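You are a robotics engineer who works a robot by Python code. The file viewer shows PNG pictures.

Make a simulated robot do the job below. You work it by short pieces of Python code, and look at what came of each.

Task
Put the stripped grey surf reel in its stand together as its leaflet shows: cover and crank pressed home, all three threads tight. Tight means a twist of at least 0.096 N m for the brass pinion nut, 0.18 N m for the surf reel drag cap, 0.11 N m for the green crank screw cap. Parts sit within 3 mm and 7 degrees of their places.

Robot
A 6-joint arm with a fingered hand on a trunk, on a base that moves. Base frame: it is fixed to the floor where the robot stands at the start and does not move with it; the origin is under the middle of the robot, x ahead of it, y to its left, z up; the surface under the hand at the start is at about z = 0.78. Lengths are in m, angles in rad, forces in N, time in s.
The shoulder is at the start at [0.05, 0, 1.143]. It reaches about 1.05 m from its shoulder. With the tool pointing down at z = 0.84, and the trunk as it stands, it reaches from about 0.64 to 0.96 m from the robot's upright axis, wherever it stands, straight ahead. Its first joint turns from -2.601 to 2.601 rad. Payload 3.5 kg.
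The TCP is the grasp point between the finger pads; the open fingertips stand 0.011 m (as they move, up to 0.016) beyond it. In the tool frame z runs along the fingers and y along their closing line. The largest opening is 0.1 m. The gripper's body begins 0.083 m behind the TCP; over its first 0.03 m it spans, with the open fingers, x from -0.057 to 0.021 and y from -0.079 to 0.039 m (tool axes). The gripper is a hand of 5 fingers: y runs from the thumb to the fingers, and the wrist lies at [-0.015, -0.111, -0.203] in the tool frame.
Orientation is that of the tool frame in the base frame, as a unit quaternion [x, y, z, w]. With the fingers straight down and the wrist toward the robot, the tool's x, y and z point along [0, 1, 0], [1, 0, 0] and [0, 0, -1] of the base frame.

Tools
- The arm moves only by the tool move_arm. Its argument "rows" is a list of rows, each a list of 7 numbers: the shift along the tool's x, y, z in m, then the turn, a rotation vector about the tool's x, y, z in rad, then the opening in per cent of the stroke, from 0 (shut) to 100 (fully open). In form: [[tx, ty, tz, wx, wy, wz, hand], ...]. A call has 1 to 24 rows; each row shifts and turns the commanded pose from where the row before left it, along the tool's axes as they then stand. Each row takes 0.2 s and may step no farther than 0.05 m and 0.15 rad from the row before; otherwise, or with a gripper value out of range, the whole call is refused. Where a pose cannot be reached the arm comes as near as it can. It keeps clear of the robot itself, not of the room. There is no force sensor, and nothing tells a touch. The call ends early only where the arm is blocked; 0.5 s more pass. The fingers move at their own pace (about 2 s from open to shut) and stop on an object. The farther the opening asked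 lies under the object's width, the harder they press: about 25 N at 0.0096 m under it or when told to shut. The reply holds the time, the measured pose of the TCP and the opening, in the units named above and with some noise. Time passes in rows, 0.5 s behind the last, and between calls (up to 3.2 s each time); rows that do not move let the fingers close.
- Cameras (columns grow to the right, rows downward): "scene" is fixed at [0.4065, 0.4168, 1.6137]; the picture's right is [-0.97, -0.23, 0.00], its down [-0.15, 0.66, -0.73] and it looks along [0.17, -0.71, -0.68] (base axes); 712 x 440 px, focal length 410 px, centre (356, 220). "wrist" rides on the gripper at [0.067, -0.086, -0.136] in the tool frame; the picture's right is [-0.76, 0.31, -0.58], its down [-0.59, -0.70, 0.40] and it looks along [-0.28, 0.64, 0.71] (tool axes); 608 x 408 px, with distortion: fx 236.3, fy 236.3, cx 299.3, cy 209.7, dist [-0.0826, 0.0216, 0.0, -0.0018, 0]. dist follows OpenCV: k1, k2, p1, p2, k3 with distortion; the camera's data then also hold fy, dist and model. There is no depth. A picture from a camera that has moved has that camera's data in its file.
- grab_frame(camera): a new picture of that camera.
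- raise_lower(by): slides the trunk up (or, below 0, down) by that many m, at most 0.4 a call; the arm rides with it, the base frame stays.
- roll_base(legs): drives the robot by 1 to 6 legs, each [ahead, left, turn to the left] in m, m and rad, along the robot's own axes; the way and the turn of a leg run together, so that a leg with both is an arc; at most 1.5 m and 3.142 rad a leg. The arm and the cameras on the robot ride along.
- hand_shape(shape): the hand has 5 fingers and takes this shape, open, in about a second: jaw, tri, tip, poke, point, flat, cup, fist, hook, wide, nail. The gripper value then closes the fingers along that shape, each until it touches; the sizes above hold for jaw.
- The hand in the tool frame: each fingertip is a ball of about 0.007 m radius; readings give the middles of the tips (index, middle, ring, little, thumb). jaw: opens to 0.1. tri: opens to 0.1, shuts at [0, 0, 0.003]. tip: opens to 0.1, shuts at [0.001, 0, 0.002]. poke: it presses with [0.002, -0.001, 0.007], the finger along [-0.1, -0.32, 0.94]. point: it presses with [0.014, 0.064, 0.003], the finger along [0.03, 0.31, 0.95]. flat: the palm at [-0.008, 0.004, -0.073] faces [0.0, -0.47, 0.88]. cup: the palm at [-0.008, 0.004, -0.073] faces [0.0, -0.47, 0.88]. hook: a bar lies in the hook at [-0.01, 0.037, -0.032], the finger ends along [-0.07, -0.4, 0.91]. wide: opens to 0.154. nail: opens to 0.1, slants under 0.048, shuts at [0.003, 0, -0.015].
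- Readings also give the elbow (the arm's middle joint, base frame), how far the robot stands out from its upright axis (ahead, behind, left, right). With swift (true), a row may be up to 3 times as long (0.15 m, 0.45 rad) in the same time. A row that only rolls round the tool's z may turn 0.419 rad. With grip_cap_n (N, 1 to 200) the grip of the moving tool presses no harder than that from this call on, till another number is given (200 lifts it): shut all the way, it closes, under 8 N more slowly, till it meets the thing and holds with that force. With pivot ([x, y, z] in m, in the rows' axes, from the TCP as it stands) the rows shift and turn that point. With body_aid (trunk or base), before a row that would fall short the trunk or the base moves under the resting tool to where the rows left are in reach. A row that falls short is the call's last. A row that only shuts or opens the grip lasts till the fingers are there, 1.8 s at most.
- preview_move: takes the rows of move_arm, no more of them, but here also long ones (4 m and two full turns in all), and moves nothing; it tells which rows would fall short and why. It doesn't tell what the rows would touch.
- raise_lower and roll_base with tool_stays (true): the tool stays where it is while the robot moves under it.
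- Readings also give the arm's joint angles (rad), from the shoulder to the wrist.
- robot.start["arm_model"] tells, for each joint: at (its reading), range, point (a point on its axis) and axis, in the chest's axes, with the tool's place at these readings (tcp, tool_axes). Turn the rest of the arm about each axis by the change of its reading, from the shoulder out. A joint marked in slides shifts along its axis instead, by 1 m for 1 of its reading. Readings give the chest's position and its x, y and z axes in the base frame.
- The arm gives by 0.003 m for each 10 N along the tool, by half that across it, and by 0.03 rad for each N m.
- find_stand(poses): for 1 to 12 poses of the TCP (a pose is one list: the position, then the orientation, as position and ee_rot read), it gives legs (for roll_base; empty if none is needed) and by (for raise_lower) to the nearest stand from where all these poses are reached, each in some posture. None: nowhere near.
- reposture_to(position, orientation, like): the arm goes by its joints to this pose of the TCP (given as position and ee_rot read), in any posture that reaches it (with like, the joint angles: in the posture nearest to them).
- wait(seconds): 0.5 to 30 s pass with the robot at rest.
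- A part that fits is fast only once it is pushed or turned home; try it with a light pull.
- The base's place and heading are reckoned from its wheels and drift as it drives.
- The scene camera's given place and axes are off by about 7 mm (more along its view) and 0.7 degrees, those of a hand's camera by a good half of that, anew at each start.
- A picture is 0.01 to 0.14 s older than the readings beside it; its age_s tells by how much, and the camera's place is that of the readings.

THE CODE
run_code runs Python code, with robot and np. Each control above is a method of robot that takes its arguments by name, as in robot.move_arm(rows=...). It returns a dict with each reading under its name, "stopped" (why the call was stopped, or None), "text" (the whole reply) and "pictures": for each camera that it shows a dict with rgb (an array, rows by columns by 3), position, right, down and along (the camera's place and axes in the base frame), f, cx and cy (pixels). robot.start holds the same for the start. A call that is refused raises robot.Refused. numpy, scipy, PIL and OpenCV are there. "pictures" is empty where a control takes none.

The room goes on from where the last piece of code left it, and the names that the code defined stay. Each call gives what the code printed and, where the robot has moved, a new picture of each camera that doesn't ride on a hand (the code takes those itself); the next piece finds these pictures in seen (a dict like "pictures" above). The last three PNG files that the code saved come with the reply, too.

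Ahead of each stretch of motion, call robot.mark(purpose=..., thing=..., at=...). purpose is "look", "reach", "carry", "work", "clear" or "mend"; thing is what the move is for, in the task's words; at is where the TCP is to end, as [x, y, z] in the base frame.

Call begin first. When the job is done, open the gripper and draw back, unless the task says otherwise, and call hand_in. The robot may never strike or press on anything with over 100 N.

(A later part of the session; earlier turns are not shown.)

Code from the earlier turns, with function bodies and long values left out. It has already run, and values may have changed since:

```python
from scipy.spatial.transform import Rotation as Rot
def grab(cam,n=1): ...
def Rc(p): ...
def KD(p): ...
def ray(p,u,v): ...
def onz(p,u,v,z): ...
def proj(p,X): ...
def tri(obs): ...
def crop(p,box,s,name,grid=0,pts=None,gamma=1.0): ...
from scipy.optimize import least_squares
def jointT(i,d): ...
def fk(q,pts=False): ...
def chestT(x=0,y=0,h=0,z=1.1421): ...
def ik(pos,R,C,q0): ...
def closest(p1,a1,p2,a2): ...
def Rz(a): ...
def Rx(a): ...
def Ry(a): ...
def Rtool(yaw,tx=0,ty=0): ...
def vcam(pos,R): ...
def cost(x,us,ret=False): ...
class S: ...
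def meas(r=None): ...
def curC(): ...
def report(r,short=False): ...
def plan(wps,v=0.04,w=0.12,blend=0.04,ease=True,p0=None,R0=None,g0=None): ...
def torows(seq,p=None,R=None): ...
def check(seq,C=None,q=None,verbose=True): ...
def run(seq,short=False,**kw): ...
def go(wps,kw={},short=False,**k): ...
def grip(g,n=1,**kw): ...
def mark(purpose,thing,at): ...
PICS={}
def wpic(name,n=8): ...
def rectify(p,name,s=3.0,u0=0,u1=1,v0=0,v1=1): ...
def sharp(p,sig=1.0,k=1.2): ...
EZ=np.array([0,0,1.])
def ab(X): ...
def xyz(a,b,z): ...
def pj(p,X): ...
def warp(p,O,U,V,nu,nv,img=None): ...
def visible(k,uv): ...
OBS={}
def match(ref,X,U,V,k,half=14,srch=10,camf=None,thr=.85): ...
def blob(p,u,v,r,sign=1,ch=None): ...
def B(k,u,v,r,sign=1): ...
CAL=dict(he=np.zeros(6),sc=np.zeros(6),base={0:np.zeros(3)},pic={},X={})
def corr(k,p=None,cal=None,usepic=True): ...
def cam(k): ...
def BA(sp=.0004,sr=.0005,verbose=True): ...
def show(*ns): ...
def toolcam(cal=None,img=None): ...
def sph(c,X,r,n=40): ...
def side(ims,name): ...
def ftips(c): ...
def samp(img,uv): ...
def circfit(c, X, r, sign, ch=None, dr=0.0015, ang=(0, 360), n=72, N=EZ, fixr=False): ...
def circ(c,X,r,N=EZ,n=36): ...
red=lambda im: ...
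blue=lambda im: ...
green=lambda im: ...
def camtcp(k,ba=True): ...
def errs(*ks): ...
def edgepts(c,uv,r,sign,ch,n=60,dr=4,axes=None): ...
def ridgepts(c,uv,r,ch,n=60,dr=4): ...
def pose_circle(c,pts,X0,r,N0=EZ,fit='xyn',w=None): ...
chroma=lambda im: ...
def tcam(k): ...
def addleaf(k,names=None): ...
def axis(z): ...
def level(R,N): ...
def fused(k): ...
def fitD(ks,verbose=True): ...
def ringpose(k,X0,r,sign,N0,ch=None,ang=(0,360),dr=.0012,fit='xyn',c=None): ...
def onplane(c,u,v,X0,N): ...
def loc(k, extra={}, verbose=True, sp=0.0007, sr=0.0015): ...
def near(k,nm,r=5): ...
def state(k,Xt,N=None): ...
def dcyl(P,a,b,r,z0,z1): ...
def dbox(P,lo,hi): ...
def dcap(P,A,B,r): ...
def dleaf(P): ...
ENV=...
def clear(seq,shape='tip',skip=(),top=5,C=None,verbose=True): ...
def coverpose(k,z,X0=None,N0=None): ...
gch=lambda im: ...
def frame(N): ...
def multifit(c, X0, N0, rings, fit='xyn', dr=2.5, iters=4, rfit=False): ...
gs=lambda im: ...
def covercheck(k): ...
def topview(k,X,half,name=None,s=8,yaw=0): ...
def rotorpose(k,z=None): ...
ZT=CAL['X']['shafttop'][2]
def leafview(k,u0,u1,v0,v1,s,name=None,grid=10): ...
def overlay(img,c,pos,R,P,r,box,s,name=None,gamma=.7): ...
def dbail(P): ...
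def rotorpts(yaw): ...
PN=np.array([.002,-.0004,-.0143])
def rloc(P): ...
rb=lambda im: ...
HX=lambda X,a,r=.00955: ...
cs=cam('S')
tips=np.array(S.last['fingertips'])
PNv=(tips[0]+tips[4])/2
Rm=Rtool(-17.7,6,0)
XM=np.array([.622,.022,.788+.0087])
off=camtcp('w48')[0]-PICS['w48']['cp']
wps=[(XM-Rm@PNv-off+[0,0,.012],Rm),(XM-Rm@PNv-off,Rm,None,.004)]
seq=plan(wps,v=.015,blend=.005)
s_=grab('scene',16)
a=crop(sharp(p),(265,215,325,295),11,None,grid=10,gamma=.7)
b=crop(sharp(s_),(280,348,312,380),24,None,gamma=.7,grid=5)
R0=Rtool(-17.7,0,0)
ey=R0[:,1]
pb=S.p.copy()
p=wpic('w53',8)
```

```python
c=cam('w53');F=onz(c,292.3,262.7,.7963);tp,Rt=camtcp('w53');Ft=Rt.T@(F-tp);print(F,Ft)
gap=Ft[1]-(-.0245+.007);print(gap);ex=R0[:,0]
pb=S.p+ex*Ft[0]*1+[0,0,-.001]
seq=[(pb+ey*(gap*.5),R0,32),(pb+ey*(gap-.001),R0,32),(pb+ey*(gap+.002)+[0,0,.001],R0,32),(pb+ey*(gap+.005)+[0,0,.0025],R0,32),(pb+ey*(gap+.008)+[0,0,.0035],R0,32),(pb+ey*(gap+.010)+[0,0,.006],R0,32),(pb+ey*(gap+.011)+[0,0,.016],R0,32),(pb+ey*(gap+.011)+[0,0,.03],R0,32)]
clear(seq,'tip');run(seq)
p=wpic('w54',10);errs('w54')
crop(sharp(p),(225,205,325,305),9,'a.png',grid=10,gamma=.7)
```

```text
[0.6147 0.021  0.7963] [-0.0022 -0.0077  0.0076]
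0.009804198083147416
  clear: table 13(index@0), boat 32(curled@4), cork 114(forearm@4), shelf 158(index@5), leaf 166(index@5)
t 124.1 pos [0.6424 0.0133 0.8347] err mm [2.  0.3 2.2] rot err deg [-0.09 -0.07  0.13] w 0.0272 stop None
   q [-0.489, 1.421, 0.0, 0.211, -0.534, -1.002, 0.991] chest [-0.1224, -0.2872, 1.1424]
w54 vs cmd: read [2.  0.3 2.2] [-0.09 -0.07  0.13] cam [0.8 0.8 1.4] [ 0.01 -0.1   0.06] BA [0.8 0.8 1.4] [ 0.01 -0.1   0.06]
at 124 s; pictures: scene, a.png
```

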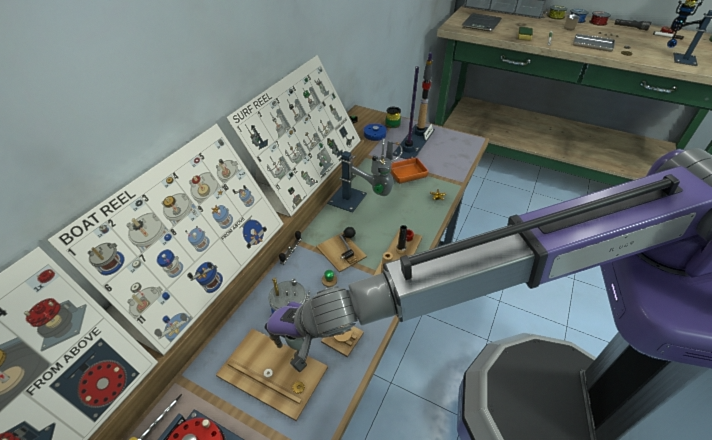

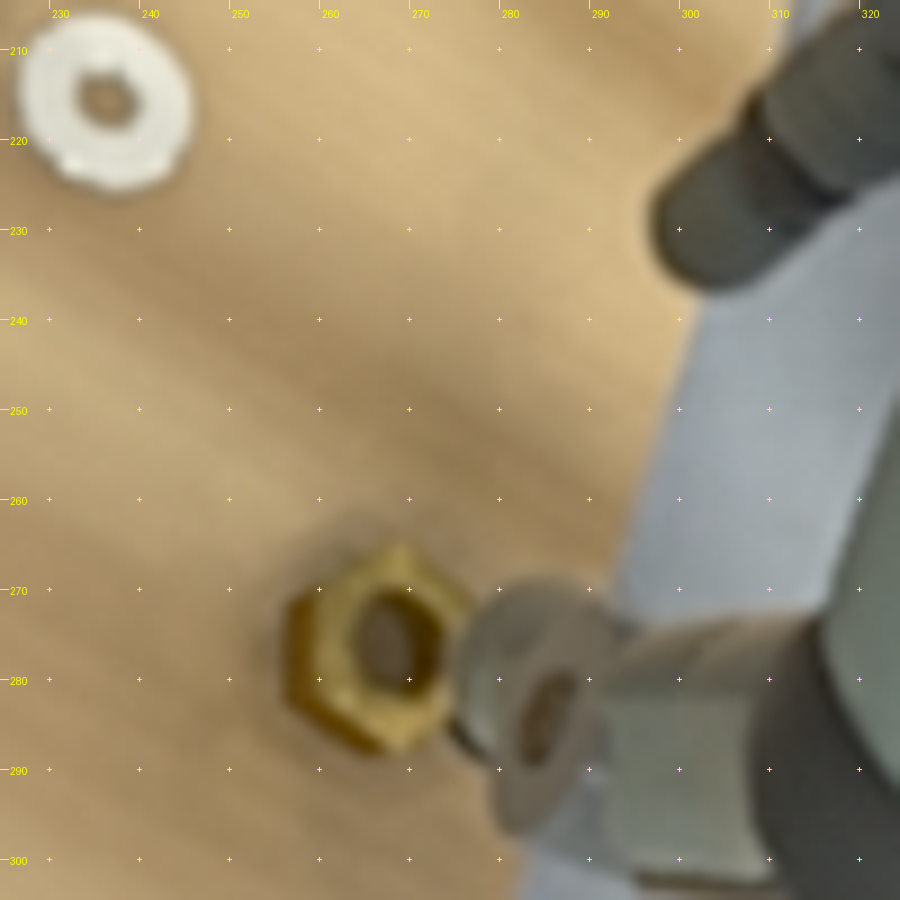

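```python
print(ENV.keys() if isinstance(ENV,dict) else ENV)
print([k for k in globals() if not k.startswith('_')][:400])
crop(PICS['w54'],(0,0,608,408),2,'a.png',grid=50,gamma=.8)
crop(cam('S') if False else seen['scene'] if 'scene' in seen else grab('scene',4),(0,0,712,440),2,'b.png',grid=50)
```

```text
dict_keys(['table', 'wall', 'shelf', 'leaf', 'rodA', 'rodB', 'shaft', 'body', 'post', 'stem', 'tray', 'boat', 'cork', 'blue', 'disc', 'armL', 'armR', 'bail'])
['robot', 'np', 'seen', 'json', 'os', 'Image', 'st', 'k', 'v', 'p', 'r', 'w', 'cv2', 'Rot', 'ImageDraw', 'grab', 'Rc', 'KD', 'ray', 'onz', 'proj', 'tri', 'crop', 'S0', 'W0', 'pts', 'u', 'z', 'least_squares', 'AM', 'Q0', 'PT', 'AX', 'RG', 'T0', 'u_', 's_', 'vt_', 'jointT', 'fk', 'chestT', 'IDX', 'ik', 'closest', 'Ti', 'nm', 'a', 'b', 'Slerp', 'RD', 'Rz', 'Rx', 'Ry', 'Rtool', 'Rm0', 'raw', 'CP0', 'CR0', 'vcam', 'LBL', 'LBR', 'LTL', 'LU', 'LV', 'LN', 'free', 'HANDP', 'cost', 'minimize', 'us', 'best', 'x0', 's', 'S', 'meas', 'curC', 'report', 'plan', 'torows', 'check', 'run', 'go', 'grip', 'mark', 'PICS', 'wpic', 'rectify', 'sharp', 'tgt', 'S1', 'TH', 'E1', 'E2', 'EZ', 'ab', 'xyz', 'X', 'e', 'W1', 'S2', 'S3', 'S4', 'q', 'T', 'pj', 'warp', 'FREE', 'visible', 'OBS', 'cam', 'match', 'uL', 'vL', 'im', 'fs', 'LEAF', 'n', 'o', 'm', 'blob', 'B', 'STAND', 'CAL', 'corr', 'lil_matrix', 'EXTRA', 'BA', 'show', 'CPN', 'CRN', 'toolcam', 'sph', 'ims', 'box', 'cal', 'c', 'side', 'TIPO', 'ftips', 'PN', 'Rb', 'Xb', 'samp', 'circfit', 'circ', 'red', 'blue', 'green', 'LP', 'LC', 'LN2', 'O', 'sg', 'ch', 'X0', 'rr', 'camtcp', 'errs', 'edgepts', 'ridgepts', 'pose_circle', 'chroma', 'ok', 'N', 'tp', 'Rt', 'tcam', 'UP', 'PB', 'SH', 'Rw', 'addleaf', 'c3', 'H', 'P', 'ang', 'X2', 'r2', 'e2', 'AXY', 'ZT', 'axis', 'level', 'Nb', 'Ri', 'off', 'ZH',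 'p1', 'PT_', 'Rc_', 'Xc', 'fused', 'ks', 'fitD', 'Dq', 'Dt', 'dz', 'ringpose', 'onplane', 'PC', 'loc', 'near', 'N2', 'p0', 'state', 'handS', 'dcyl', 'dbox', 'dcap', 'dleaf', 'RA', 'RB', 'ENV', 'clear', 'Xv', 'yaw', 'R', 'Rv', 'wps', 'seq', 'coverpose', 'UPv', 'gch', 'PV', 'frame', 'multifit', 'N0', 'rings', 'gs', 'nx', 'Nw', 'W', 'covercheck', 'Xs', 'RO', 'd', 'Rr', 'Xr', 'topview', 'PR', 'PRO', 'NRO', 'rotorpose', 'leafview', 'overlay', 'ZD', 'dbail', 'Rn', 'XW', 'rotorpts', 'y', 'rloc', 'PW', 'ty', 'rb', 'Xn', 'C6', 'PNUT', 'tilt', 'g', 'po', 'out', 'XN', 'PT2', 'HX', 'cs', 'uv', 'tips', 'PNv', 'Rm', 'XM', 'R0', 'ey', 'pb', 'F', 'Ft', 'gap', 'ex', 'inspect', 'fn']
at 124 s; pictures: a.png, b.png
```

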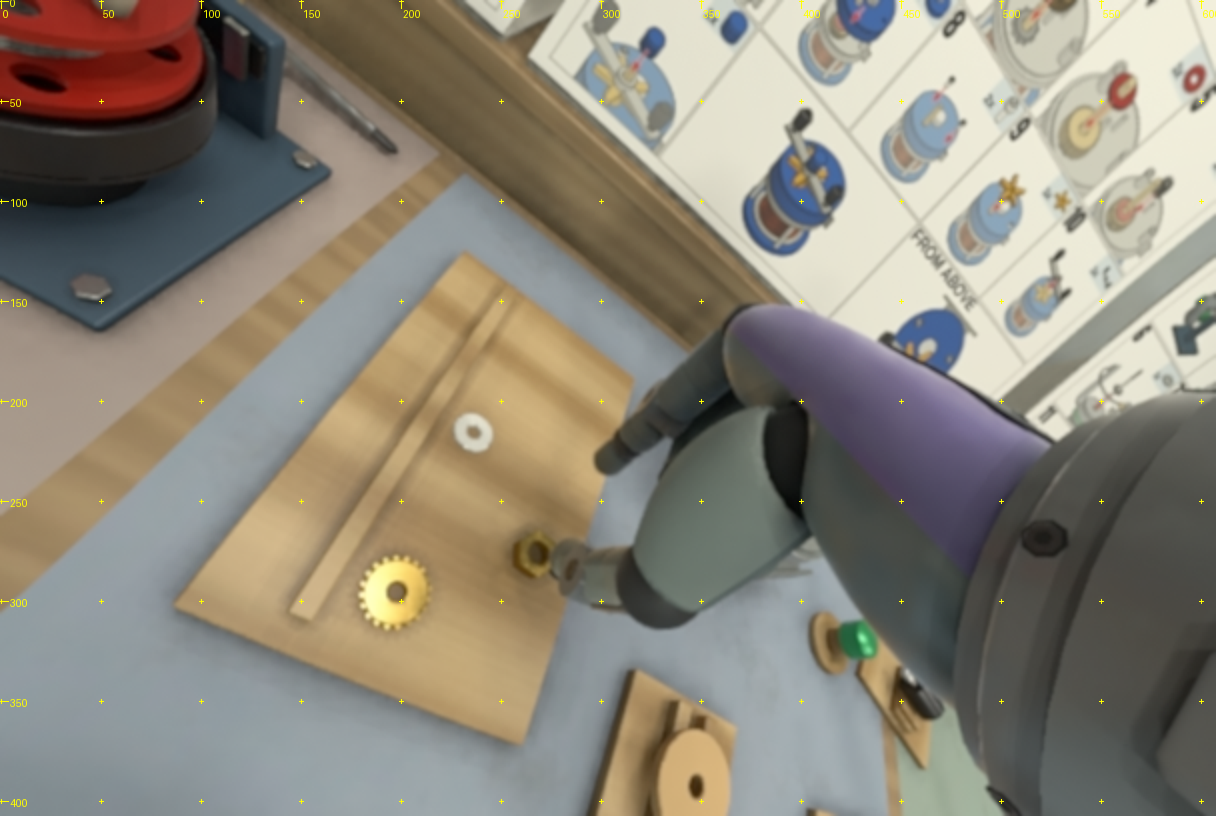

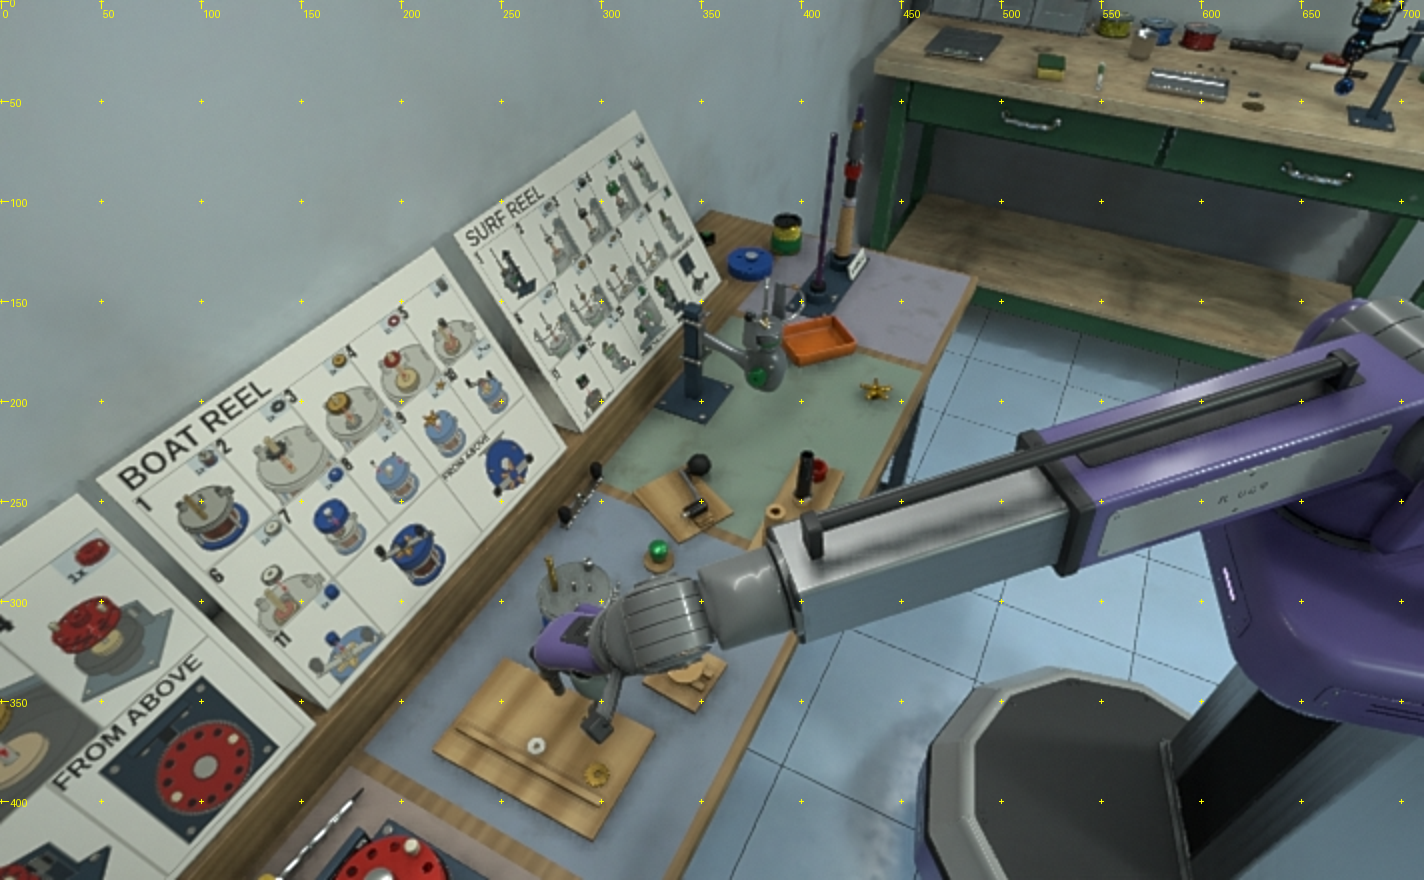

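```python
loc('w54',{'gear':near('w54','gear') if False else B('w54',198,295.5,4),'washerS':B('w54',236.5,215.7,3)})
errs('w54')
c=cam('w54');XN=onz(c,268.7,276.3,.7958);print(XN,CAL['X']['gear'],CAL['X']['washerS'])
pts=np.r_[pj(c,HX(XN,-17.7+30)),circ(c,XN,.00525)]
crop(sharp(c),(245,252,295,302),18,'a.png',grid=10,pts=pts,gamma=.7)
print(PICS['w54']['tips'], S.last.keys())
```

```text
loc w54 6 rms 2.45 [-0.19 -0.94  0.42] [ 0.12 -0.14  0.12] {'gear': array([ 7.6, -0.2]), 'washerS': array([-2.9,  2.3])}
w54 vs cmd: read [2.  0.3 2.2] [-0.09 -0.07  0.13] cam [0.8 0.8 1.4] [ 0.01 -0.1   0.06] BA [1.1 0.3 1.8] [ 0.13 -0.24  0.18]
[0.6289 0.0161 0.7958] [0.6049 0.067  0.7914] [0.6771 0.0523 0.7895]
[[ 0.0003  0.0222  0.0038]
 [-0.0092 -0.012  -0.0316]
 [-0.0233 -0.0168 -0.0408]
 [-0.0335 -0.0162 -0.049 ]
 [-0.0004 -0.0245  0.003 ]] dict_keys(['stopped', 'text', 'clock', 'position', 'ee_rot', 'grip_width', 'shape', 'fingertips', 'joint angles', 'elbow', "joints allow a turn about the tool's z of", 'trunk travel left (down, up)', 'robot x, y, heading', 'stands out', 'chest position', 'chest axes', 'pictures'])
at 124 s; pictures: a.png
```

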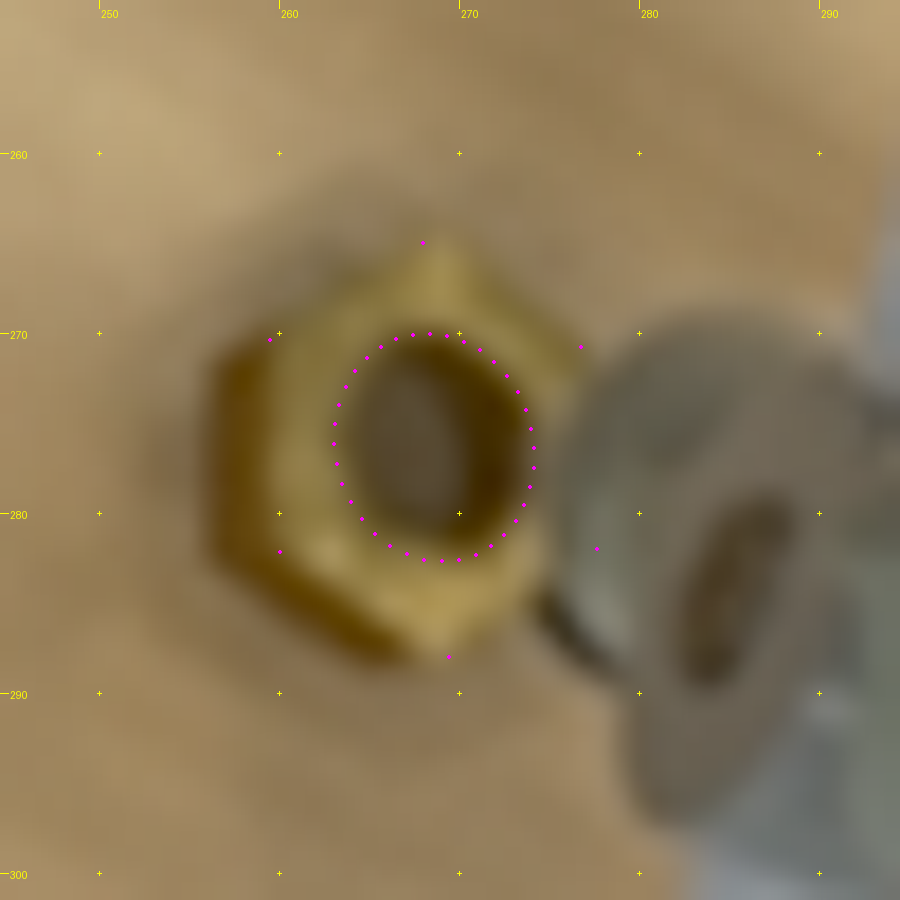

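```python
print(B('w54',198,295.5,4),B('w54',198,295.5,4,-1),B('w54',236.5,215.7,3),B('w54',236.5,215.7,3,-1))
CAL['pic'].pop('w54',None)
print(pj(cam('w54'),CAL['X']['gear']),pj(cam('w54'),CAL['X']['washerS']))
print(OBS['gear'],OBS['washerS'])
side([crop(sharp(PICS['w54']),(173,270,223,320),12,None,grid=10),crop(sharp(PICS['w54']),(211,190,261,240),12,None,grid=10)],'a.png')
```

```text
[190.7311 294.7991] [200.0127 295.0291] [239.5964 212.7567] [236.4497 215.7662]
[[199.3239 294.2077]] [[237.3642 214.6052]]
{'w4': array([121.8701, 223.8449]), 'S': array([298.1183, 386.3626]), 'w5': array([104.6495, 250.9005])} {'w4': array([188.6441, 210.0012]), 'S': array([267.6946, 372.3587]), 'w5': array([221.3264, 218.5148])}
at 124 s; pictures: a.png
```

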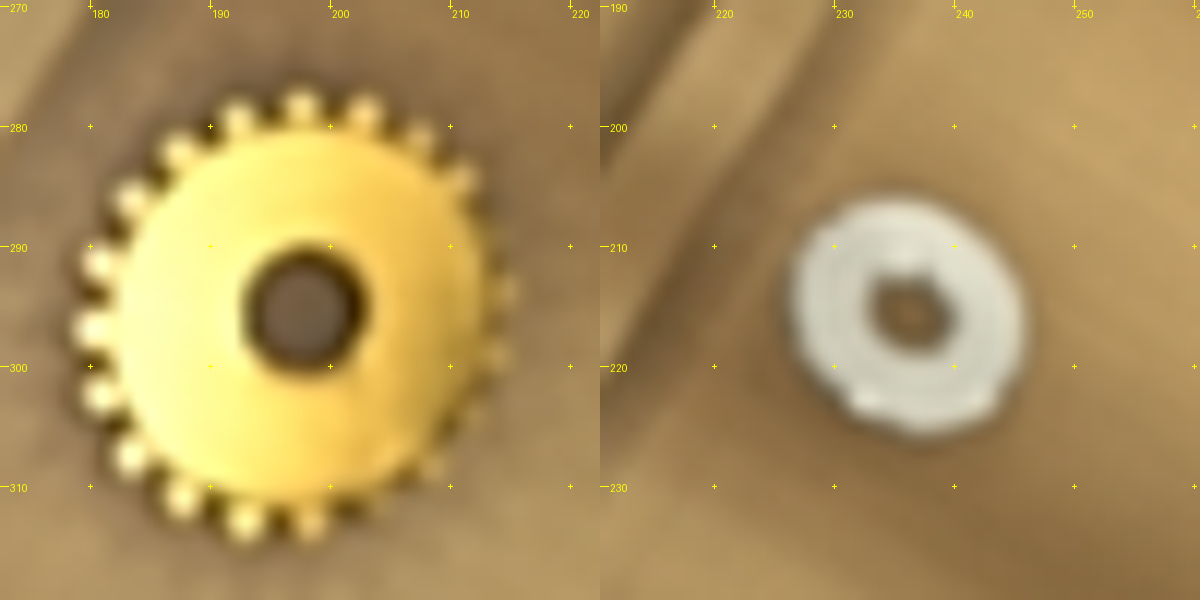

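```python
loc('w54',{'gear':np.array([198.0,295.3]),'washerS':np.array([236.45,215.75])});errs('w54')
c=cam('w54');XN=onz(c,268.6,276.2,.7958);print(XN,PN)
Rn=Rtool(-17.7,2,2)
pb=np.array([XN[0],XN[1],.7945]);pN=pb-Rn@PN
mark('mend','brass pinion nut',pN)
r=robot.hand_shape(shape='nail');S.g=100;report(r,True)
go([(pN+[0,0,.035],Rn,45),(pN+[0,0,.010],Rn,28)],v=.008,blend=0.003)
grip(28,2)
wpic('w55');print(S.last['fingertips'])
loc('w55',{'gear':B('w55',*pj(cam('w55'),CAL['X']['gear'])[0],6,-1),'washerS':B('w55',*pj(cam('w55'),CAL['X']['washerS'])[0],4,-1)});errs('w55')
c=cam('w55');tp,Rt=camtcp('w55');tips=PICS['w55']['tips'][[0,4]];W=tp+tips@Rt.T;print(W,W.mean(0)-XN)
crop(sharp(c),(250,180,390,300),8,'a.png',grid=10,pts=np.r_[pj(c,HX(XN,-17.7+30)),pj(c,W)],gamma=.7)
```

```text
loc w54 6 rms 0.13 [ 0.56 -0.71  0.65] [ 0.1  -0.06  0.05] {'gear': array([0.3, 0.1]), 'washerS': array([ 0.1, -0.2])}
w54 vs cmd: read [2.  0.3 2.2] [-0.09 -0.07  0.13] cam [0.8 0.8 1.4] [ 0.01 -0.1   0.06] BA [1.6 0.4 2. ] [ 0.11 -0.17  0.11]
[0.6294 0.0162 0.7958] [ 0.002  -0.0004 -0.0143]
t 125.0 pos [0.6425 0.0133 0.8345] err mm [2.1 0.3 2. ] rot err deg [-0.09 -0.07  0.13] w 0.1 stop None
t 126.9 pos [0.6288 0.015  0.7904] err mm [-0.1  0.2  0.3] rot err deg [-0.21 -0.18  0.17] w 0.0303 stop None
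   q [-0.485, 1.36, 0.0, 0.209, -0.504, -0.942, 1.016] chest [-0.1224, -0.2872, 1.1424]
t 127.6 pos [0.6288 0.0149 0.7904] err mm [-0.1  0.1  0.3] rot err deg [-0.11 -0.12  0.17] w 0.0269 stop None
[[0.0037, 0.0204, -0.0139], [-0.0089, -0.0119, -0.033], [-0.0231, -0.017, -0.0413], [-0.0327, -0.0163, -0.0475], [0.0034, -0.0219, -0.0152]]
loc w55 2 rms 0.13 [1.67 2.42 0.41] [ 0.04 -0.07 -0.02] {'gear': array([-0.2, -0.1]), 'washerS': array([0.2, 0. ])}
w55 vs cmd: read [-0.1  0.1  0.3] [-0.11 -0.12  0.17] cam [-1.5 -2.2  1. ] [-0.28 -0.24  0.13] BA [0.3 0.3 1.4] [-0.24 -0.31  0.11]
[[0.65   0.0119 0.805 ]
 [0.6096 0.0243 0.8075]] [0.0004 0.0019 0.0105]
at 128 s; pictures: scene, a.png
```

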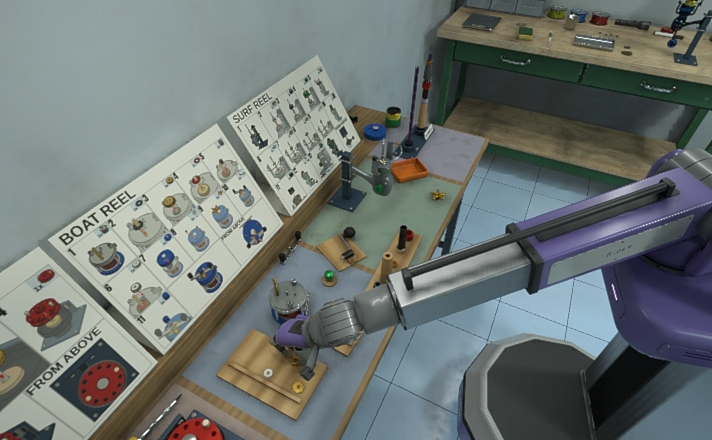

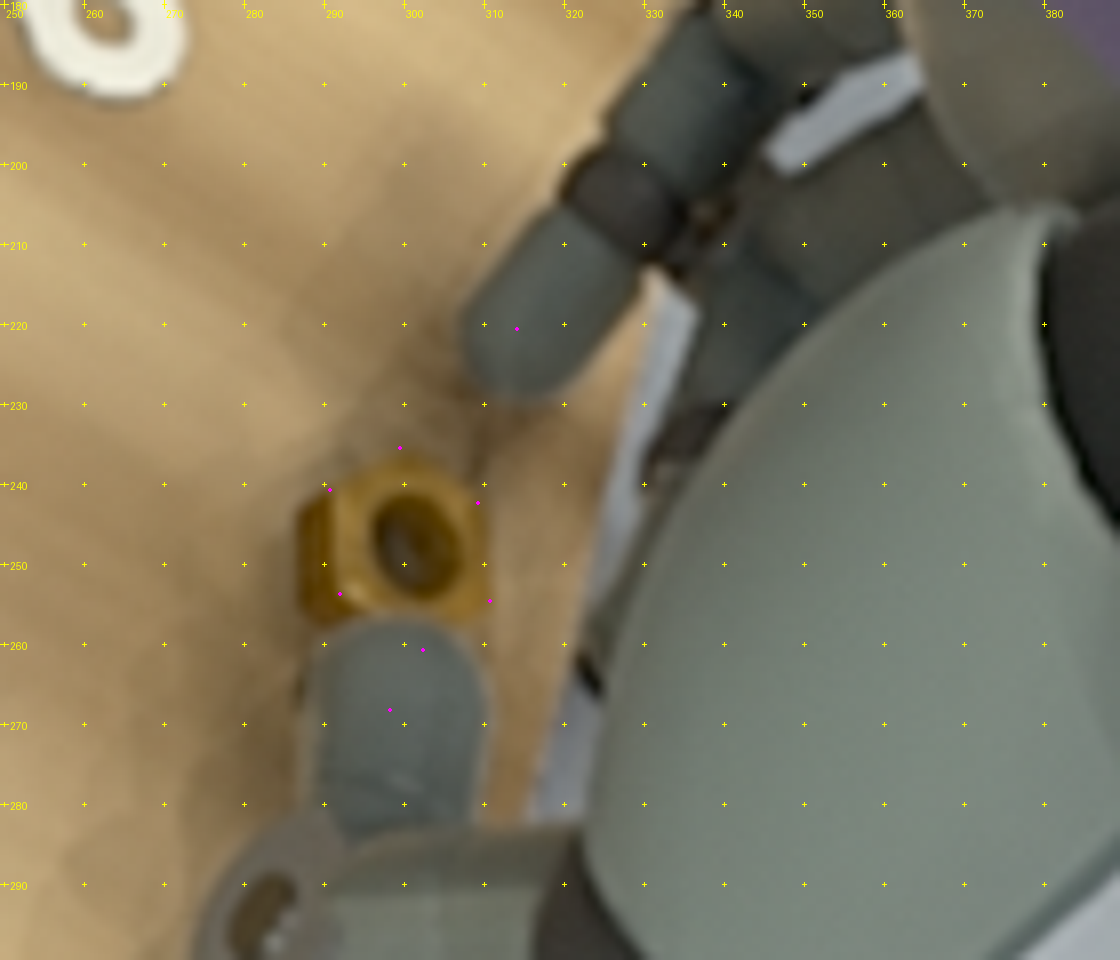

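```python
X,N,rr,e,pts=multifit(c,XN+[0,-.001,0],EZ,[(.00525,0,None,1,lambda u,v:True)],fit='xy')
print(X,rr,e);XN2=X
print('nut in tool',Rt.T@(XN2-tp),'tips',tips.mean(0))
tc=tcam('w55')
# ball centres from the picture
for nm,uv,T_ in(('index',(315,221.7),tips[0]),('thumb',(299.7,267.2),tips[1])):
    d=ray(tc,*uv);o=tc['position'];P=o+d*((T_-o)@d);print(nm,P,T_)
crop(sharp(c),(275,205,335,285),12,'a.png',grid=10,pts=np.r_[pj(c,HX(XN2,-17.7+30)),pts],gamma=.7)
```

```text
[0.6296 0.0157 0.7958] [0.00525] 0.18
nut in tool [ 0.0008  0.0001 -0.0042] tips [ 0.0036 -0.0007 -0.0146]
index [ 0.0028  0.0199 -0.014 ] [ 0.0037  0.0204 -0.0139]
thumb [ 0.003  -0.0211 -0.0159] [ 0.0034 -0.0219 -0.0152]
at 128 s; pictures: a.png
```

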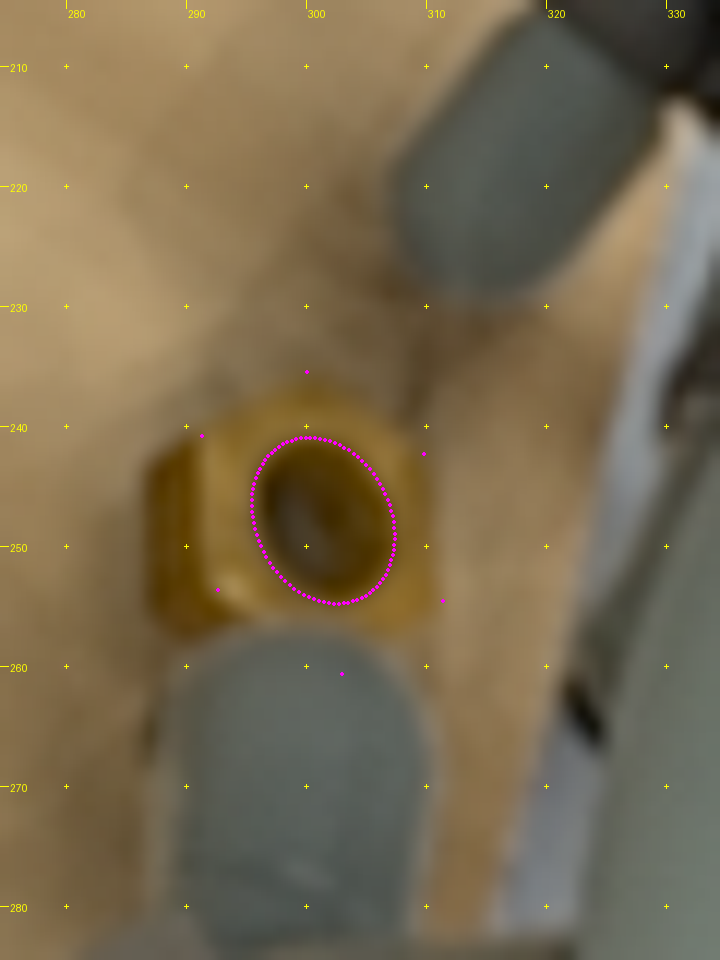

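```python
Rn=Rtool(-17.7,-2,2);PN2=np.array([.003,-.0004,-.0148])
pb=np.array([XN2[0]-.0003,XN2[1]-.0004,.7938]);pN=pb-Rn@PN2
mark('reach','brass pinion nut',pN)
go([(pN+[0,0,.005],Rn,28),(pN,Rn,28)],v=.004,blend=0.002,ease=False)
grip(0,1,grip_cap_n=5)
wpic('w56');print(S.last['fingertips'])
loc('w56',{'gear':B('w56',*pj(cam('w56'),CAL['X']['gear'])[0],6,-1),'washerS':B('w56',*pj(cam('w56'),CAL['X']['washerS'])[0],4,-1)});errs('w56')
c=cam('w56');tp,Rt=camtcp('w56');tips=PICS['w56']['tips'][[0,4]];W=tp+tips@Rt.T;print(W,W.mean(0)-XN2)
crop(sharp(c),(275,195,355,285),11,'a.png',grid=10,pts=np.r_[pj(c,HX(XN2,-17.7+30)),pj(c,W)],gamma=.7)
```

```text
t 128.7 pos [0.6301 0.0129 0.7818] err mm [0.7 0.3 2.9] rot err deg [ 0.02 -0.07  0.17] w 0.0283 stop None
   q [-0.496, 1.332, 0.0, 0.202, -0.588, -0.888, 1.087] chest [-0.1229, -0.2873, 1.1426]
t 129.5 pos [0.6296 0.0128 0.7816] err mm [0.2 0.2 2.7] rot err deg [0.05 0.09 0.01] w 0.0177 stop None
[[0.0035, 0.0137, -0.0143], [-0.0089, -0.0119, -0.033], [-0.0231, -0.017, -0.0413], [-0.0327, -0.0163, -0.0475], [0.0017, -0.0166, -0.0142]]
loc w56 2 rms 0.64 [0.17 1.61 1.49] [ 0.01 -0.09 -0.09] {'gear': array([-0.4, -0. ]), 'washerS': array([ 1.2, -0. ])}
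w56 vs cmd: read [0.2 0.2 2.7] [0.05 0.09 0.01] cam [-1.  -0.1  0.6] [0.05 0.01 0.03] BA [-0.7  1.4  2.2] [ 0.06 -0.08 -0.05]
[[0.6422 0.0128 0.7961]
 [0.6128 0.0204 0.7948]] [-0.0021  0.0009 -0.0004]
at 129 s; pictures: scene, a.png
```

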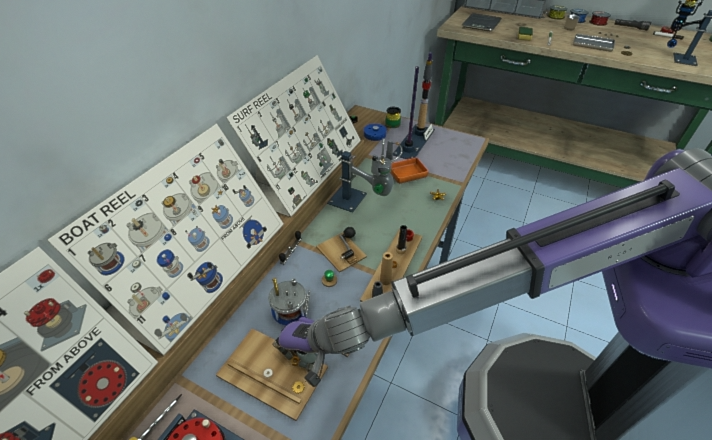

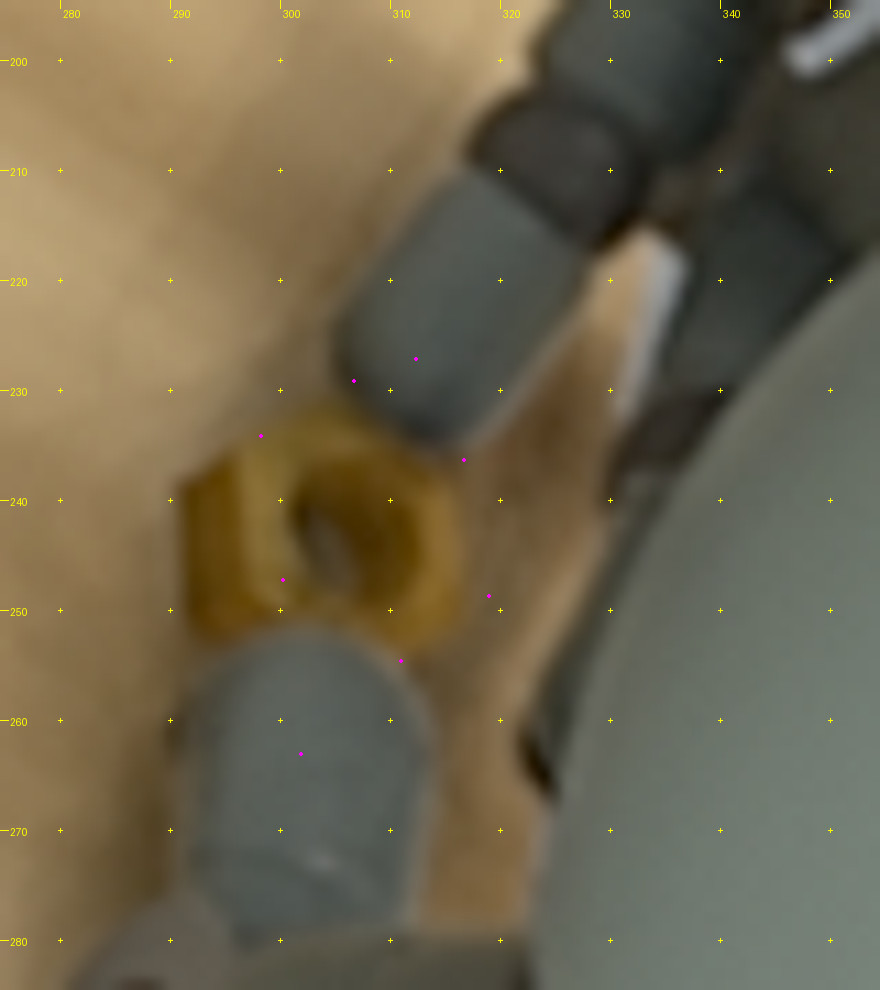

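```python
mark('carry','brass pinion nut',pN+[0,0,.04])
run([(pN+[0,0,z],Rn,0) for z in(.005,.012,.02,.028,.036)],True)
wpic('w57');print(S.last['fingertips'])
tc=tcam('w57')
side([crop(sharp(PICS[k]),(275,200,345,280),10,None,grid=10,gamma=.7) for k in('w56','w57')],'a.png')
```

```text
t 131.1 pos [0.63   0.0135 0.8156] err mm [0.6 0.9 0.7] rot err deg [ 0.11 -0.01  0.17] w 0.0113 stop None
[[0.004, 0.0116, -0.0155], [-0.0084, -0.0145, -0.0456], [-0.023, -0.0196, -0.0518], [-0.0323, -0.0175, -0.0596], [0.0026, -0.0151, -0.015]]
at 131 s; pictures: scene, a.png
```

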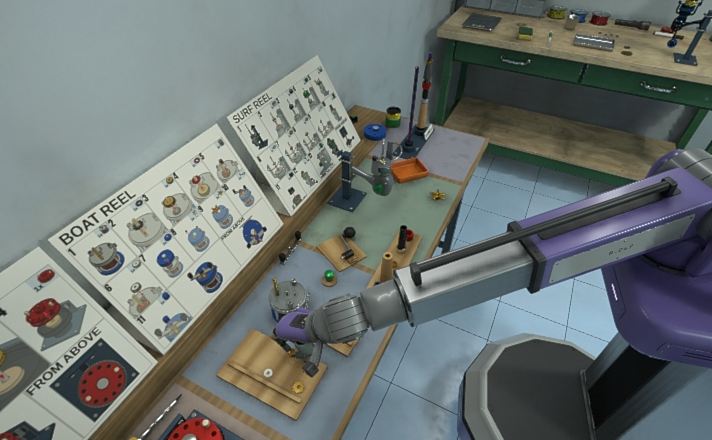

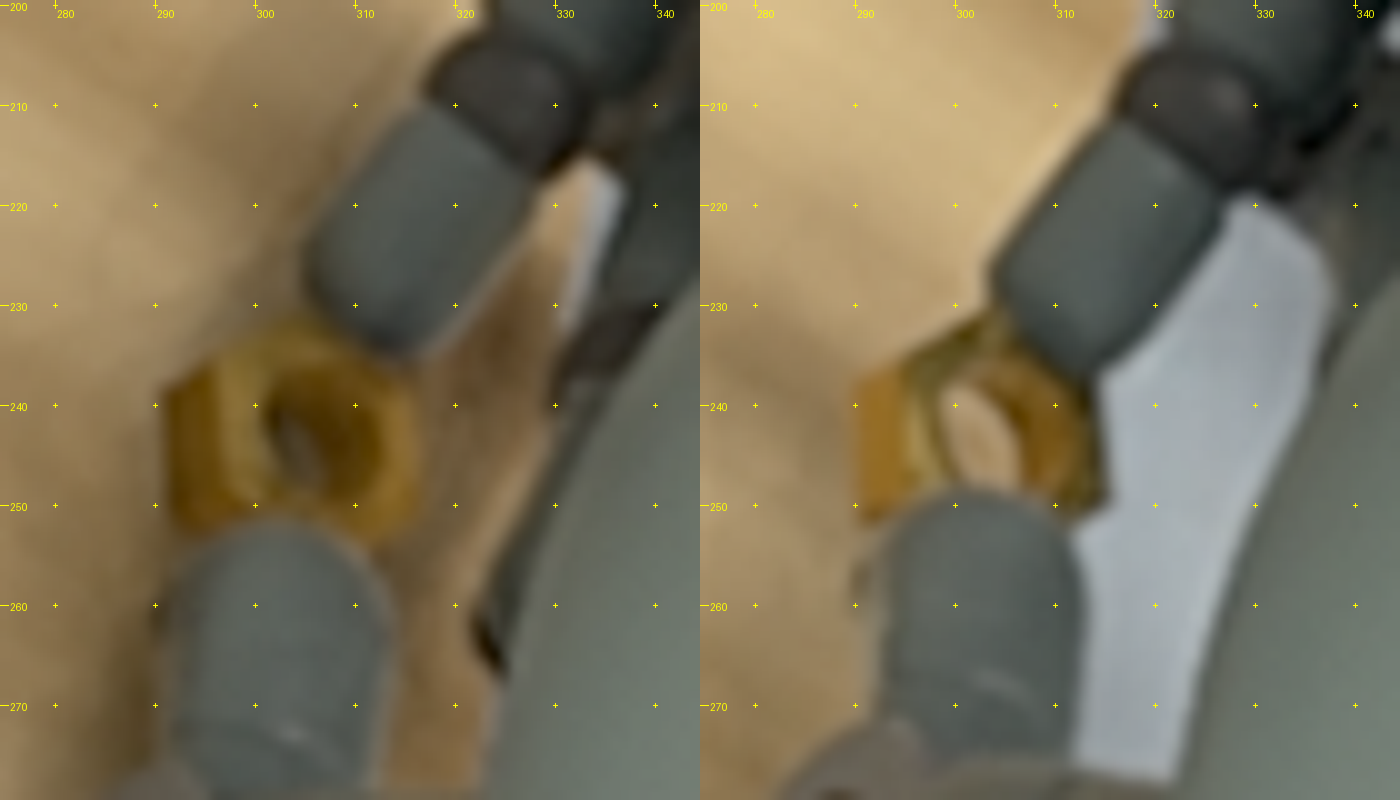

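```python
wpic('w58',12)
tc=tcam('w58')
print(np.abs(PICS['w58']['rgb']-PICS['w57']['rgb'])[225:260,285:320].mean())
UPt=S.R.T@EZ;print(UPt)
crop(sharp(tc),(280,222,325,267),22,'a.png',grid=5,gamma=.7)
```

```text
1.3257029478458051
[ 0.0349  0.0349 -0.9988]
at 131 s; pictures: a.png
```

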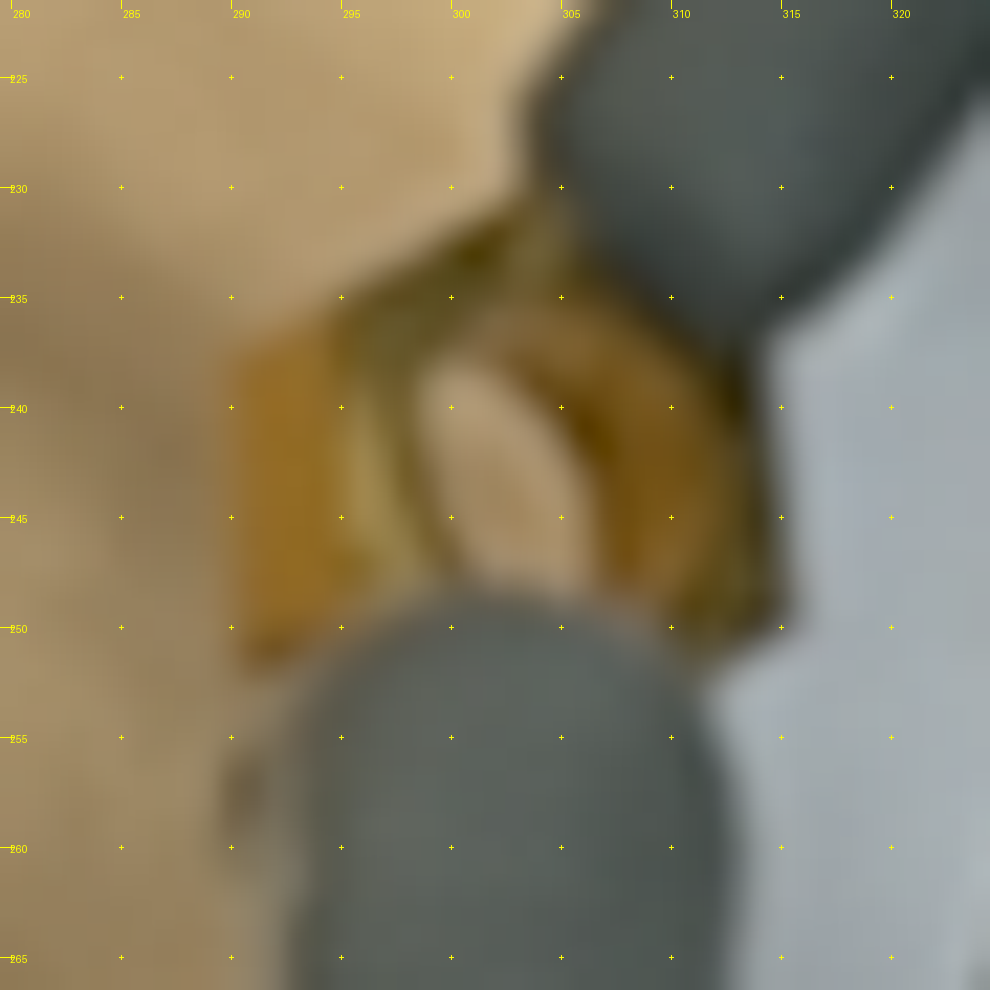

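```python
def nutfit(tc,top,bot,X0,r=.00955,h=.008,sz=.001):
    def mdl(x):
        Rm=Rot.from_rotvec(x[3:]).as_matrix();C_=np.array([[r*np.cos(t),r*np.sin(t),0] for t in np.radians(np.arange(6)*60)])
        return X0+x[:3]+C_@Rm.T, X0+x[:3]+(C_+[0,0,h])@Rm.T,Rm
    def f(x):
        T_,B_,_=mdl(x);a=pj(tc,T_);b=pj(tc,B_)
        return np.r_[np.concatenate([a[i]-uv for i,uv in top.items()]+[b[i]-uv for i,uv in bot.items()])/.4,x[2]/sz]
    s=least_squares(f,np.zeros(6),x_scale=[.001]*3+[.05]*3);T_,B_,Rm=mdl(s.x)
    return X0+s.x[:3],-Rm[:,2],np.degrees(s.x[3:]),np.sqrt((s.fun**2).mean())*.4,np.r_[pj(tc,T_),pj(tc,B_)]
X0=np.array([.003,-.0015,-.0125]);print(pj(tc,X0+np.array([[.00955*np.cos(t),.00955*np.sin(t),0] for t in np.radians(np.arange(6)*60)])))
top={0:np.array([295.6,249.]),1:np.array([294.8,235.5]),2:np.array([304,230.2]),3:np.array([314,236.6]),4:np.array([315.8,249.8])}
```

```text
[[295.0782 237.0786]
 [303.7712 231.8615]
 [313.5708 239.1849]
 [315.4062 251.8672]
 [307.142  257.9289]
 [296.5897 250.4748]]
at 131 s; pictures: none, as the robot has not moved
```

```python
top={5:np.array([295.6,249.]),0:np.array([294.8,235.5]),1:np.array([304,230.2]),2:np.array([314,236.6]),3:np.array([315.8,249.8])}
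bot={0:np.array([289.7,238.3]),5:np.array([290.5,252.4])}
for z0 in(-.0145,-.0125,-.0105):
    X,N,rv,e,pts=nutfit(tc,top,bot,np.array([.003,-.0015,z0]));print(X,N,rv,e)
X,N,rv,e,pts=nutfit(tc,top,bot,np.array([.003,-.0015,-.0125]),sz=.01);print('free',X,N,rv,e)
X,N,rv,e,pts=nutfit(tc,top,bot,np.array([.003,-.0015,-.0125]))
crop(sharp(tc),(280,222,325,267),22,'a.png',grid=5,gamma=.7,pts=np.r_[pts,circ(tc,X,.00525,N),circ(tc,X-N*.008,.00525,N)])
```

```text
[ 0.0041 -0.0011 -0.0137] [ 0.0574 -0.0889 -0.9944] [-5.0866 -3.3243 -0.6455] 0.320857163405154
[ 0.0034 -0.0001 -0.0123] [ 0.0642 -0.0979 -0.9931] [-5.6035 -3.7163 -0.6078] 0.28566370273438796
[ 0.0027  0.001  -0.0108] [ 0.0707 -0.1066 -0.9918] [-6.1054 -4.0937 -0.5729] 0.2885166276561217
free [ 0.0031  0.0004 -0.0117] [ 0.0669 -0.1015 -0.9926] [-5.8113 -3.873  -0.5931] 0.28216518630539766
at 131 s; pictures: a.png
```

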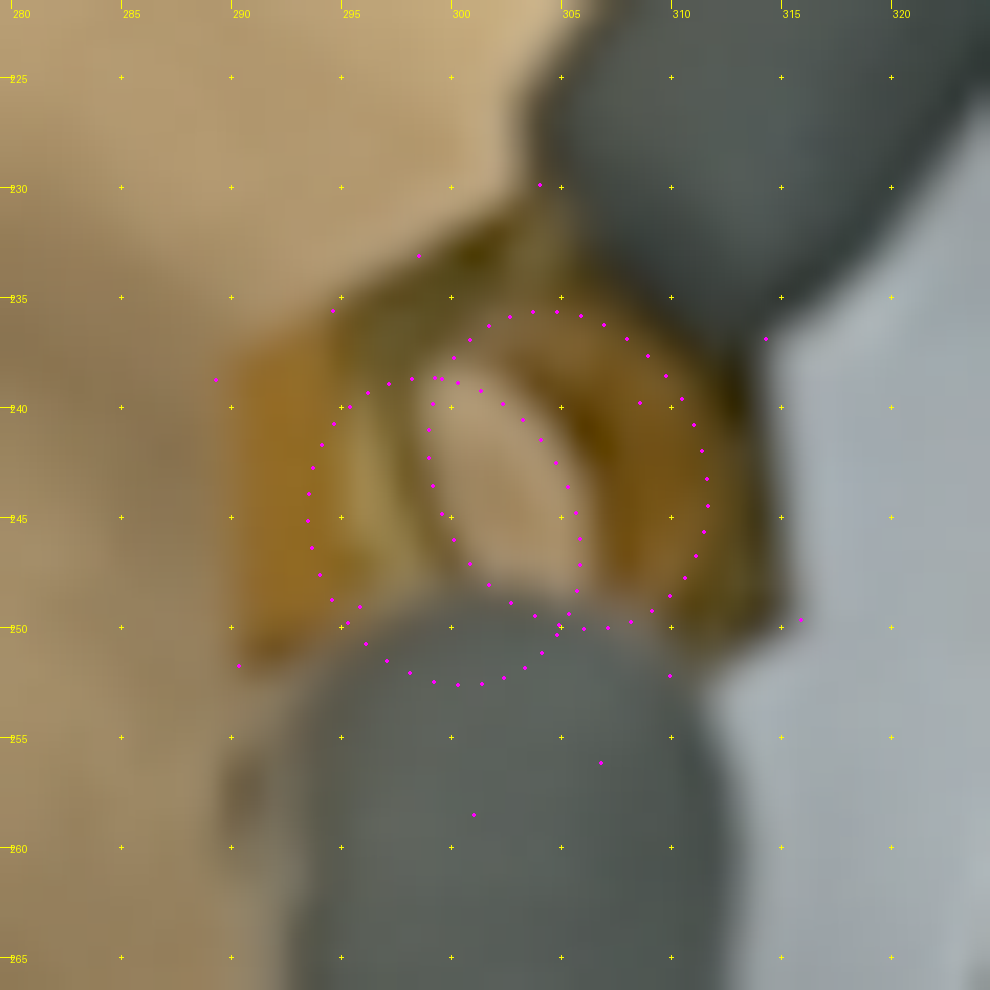

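```python
PNUT=np.array([.0033,0,-.0121]);NNUT=np.array([.065,-.098,-.993]);NNUT/=np.linalg.norm(NNUT)
Rq=level(Rtool(-14,0,0),NNUT);print(Rq@NNUT,np.degrees(Rot.from_matrix(Rtool(-14).T@Rq).as_rotvec()))
pq=axis(ZT+.017)-Rq@PNUT
wps=[(S.p+[-.005,-.02,.11],None,0,.035),(np.array([.575,-.33,1.065]),Rq,0,.045),(pq+[0,.01,.025],Rq,0,.04),(pq,Rq,0,.012)]
seq=plan(wps,blend=.06);check(seq);clear([(p,R,12) for p,R,g in seq],'nail',top=6)
mark('carry','brass pinion nut',pq)
run(seq)
wpic('w59');print(S.last['fingertips'])
loc('w59');errs('w59');W=state('w59',PNUT,NNUT)
c=cam('w59');tc=tcam('w59')
side([crop(sharp(c),(265,205,345,285),10,None,grid=10,gamma=.7,pts=np.r_[circ(tc,PNUT,.00525,NNUT,18),circ(c,axis(ZT),.003,n=12)]),crop(c,(200,120,440,360),3.33,None,grid=20,gamma=.8)],'a.png')
```

```text
[-0.  0.  1.] [5.6284 3.7331 0.    ]
n 19 max ik err 0.0 qmin [-0.49  1.41  0.    0.09 -0.56 -1.26 -0.17] qmax [ 0.42  1.8   0.    0.19  0.16 -0.95  1.04] max dq 0.1
  clear: shaft 13(index@18), boat 45(curled@0), bail 48(thumb@18), armL 51(index@18), armR 52(index@18), table 61(thumb@0)
t 135.8 pos [ 0.5439 -0.513   1.0337] err mm [-0.4  0.1  1.4] rot err deg [-0.1  -0.01 -0.08] w 0.0102 stop None
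   q [0.412, 1.749, 0.0, 0.099, 0.147, -1.215, -0.162] chest [-0.1232, -0.2883, 1.1421]
[[0.004, 0.0116, -0.0155], [-0.0078, -0.0146, -0.0469], [-0.0228, -0.019, -0.0528], [-0.031, -0.017, -0.0596], [0.0021, -0.0146, -0.0152]]
loc w59 38 rms 0.05 [ 0.34  0.12 -0.17] [-0.07 -0.    0.05] {}
w59 vs cmd: read [-0.4  0.1  1.4] [-0.1  -0.01 -0.08] cam [-0.6 -0.4  0.2] [-0.23 -0.06 -0.03] BA [-0.2 -0.4  0.1] [-0.3  -0.06  0.01]
part at [ 0.5459 -0.5113  1.0447] off axis mm [-0.2 -0.3] [-0.0011  0.0052  1.    ]
at 136 s; pictures: scene, a.png
```

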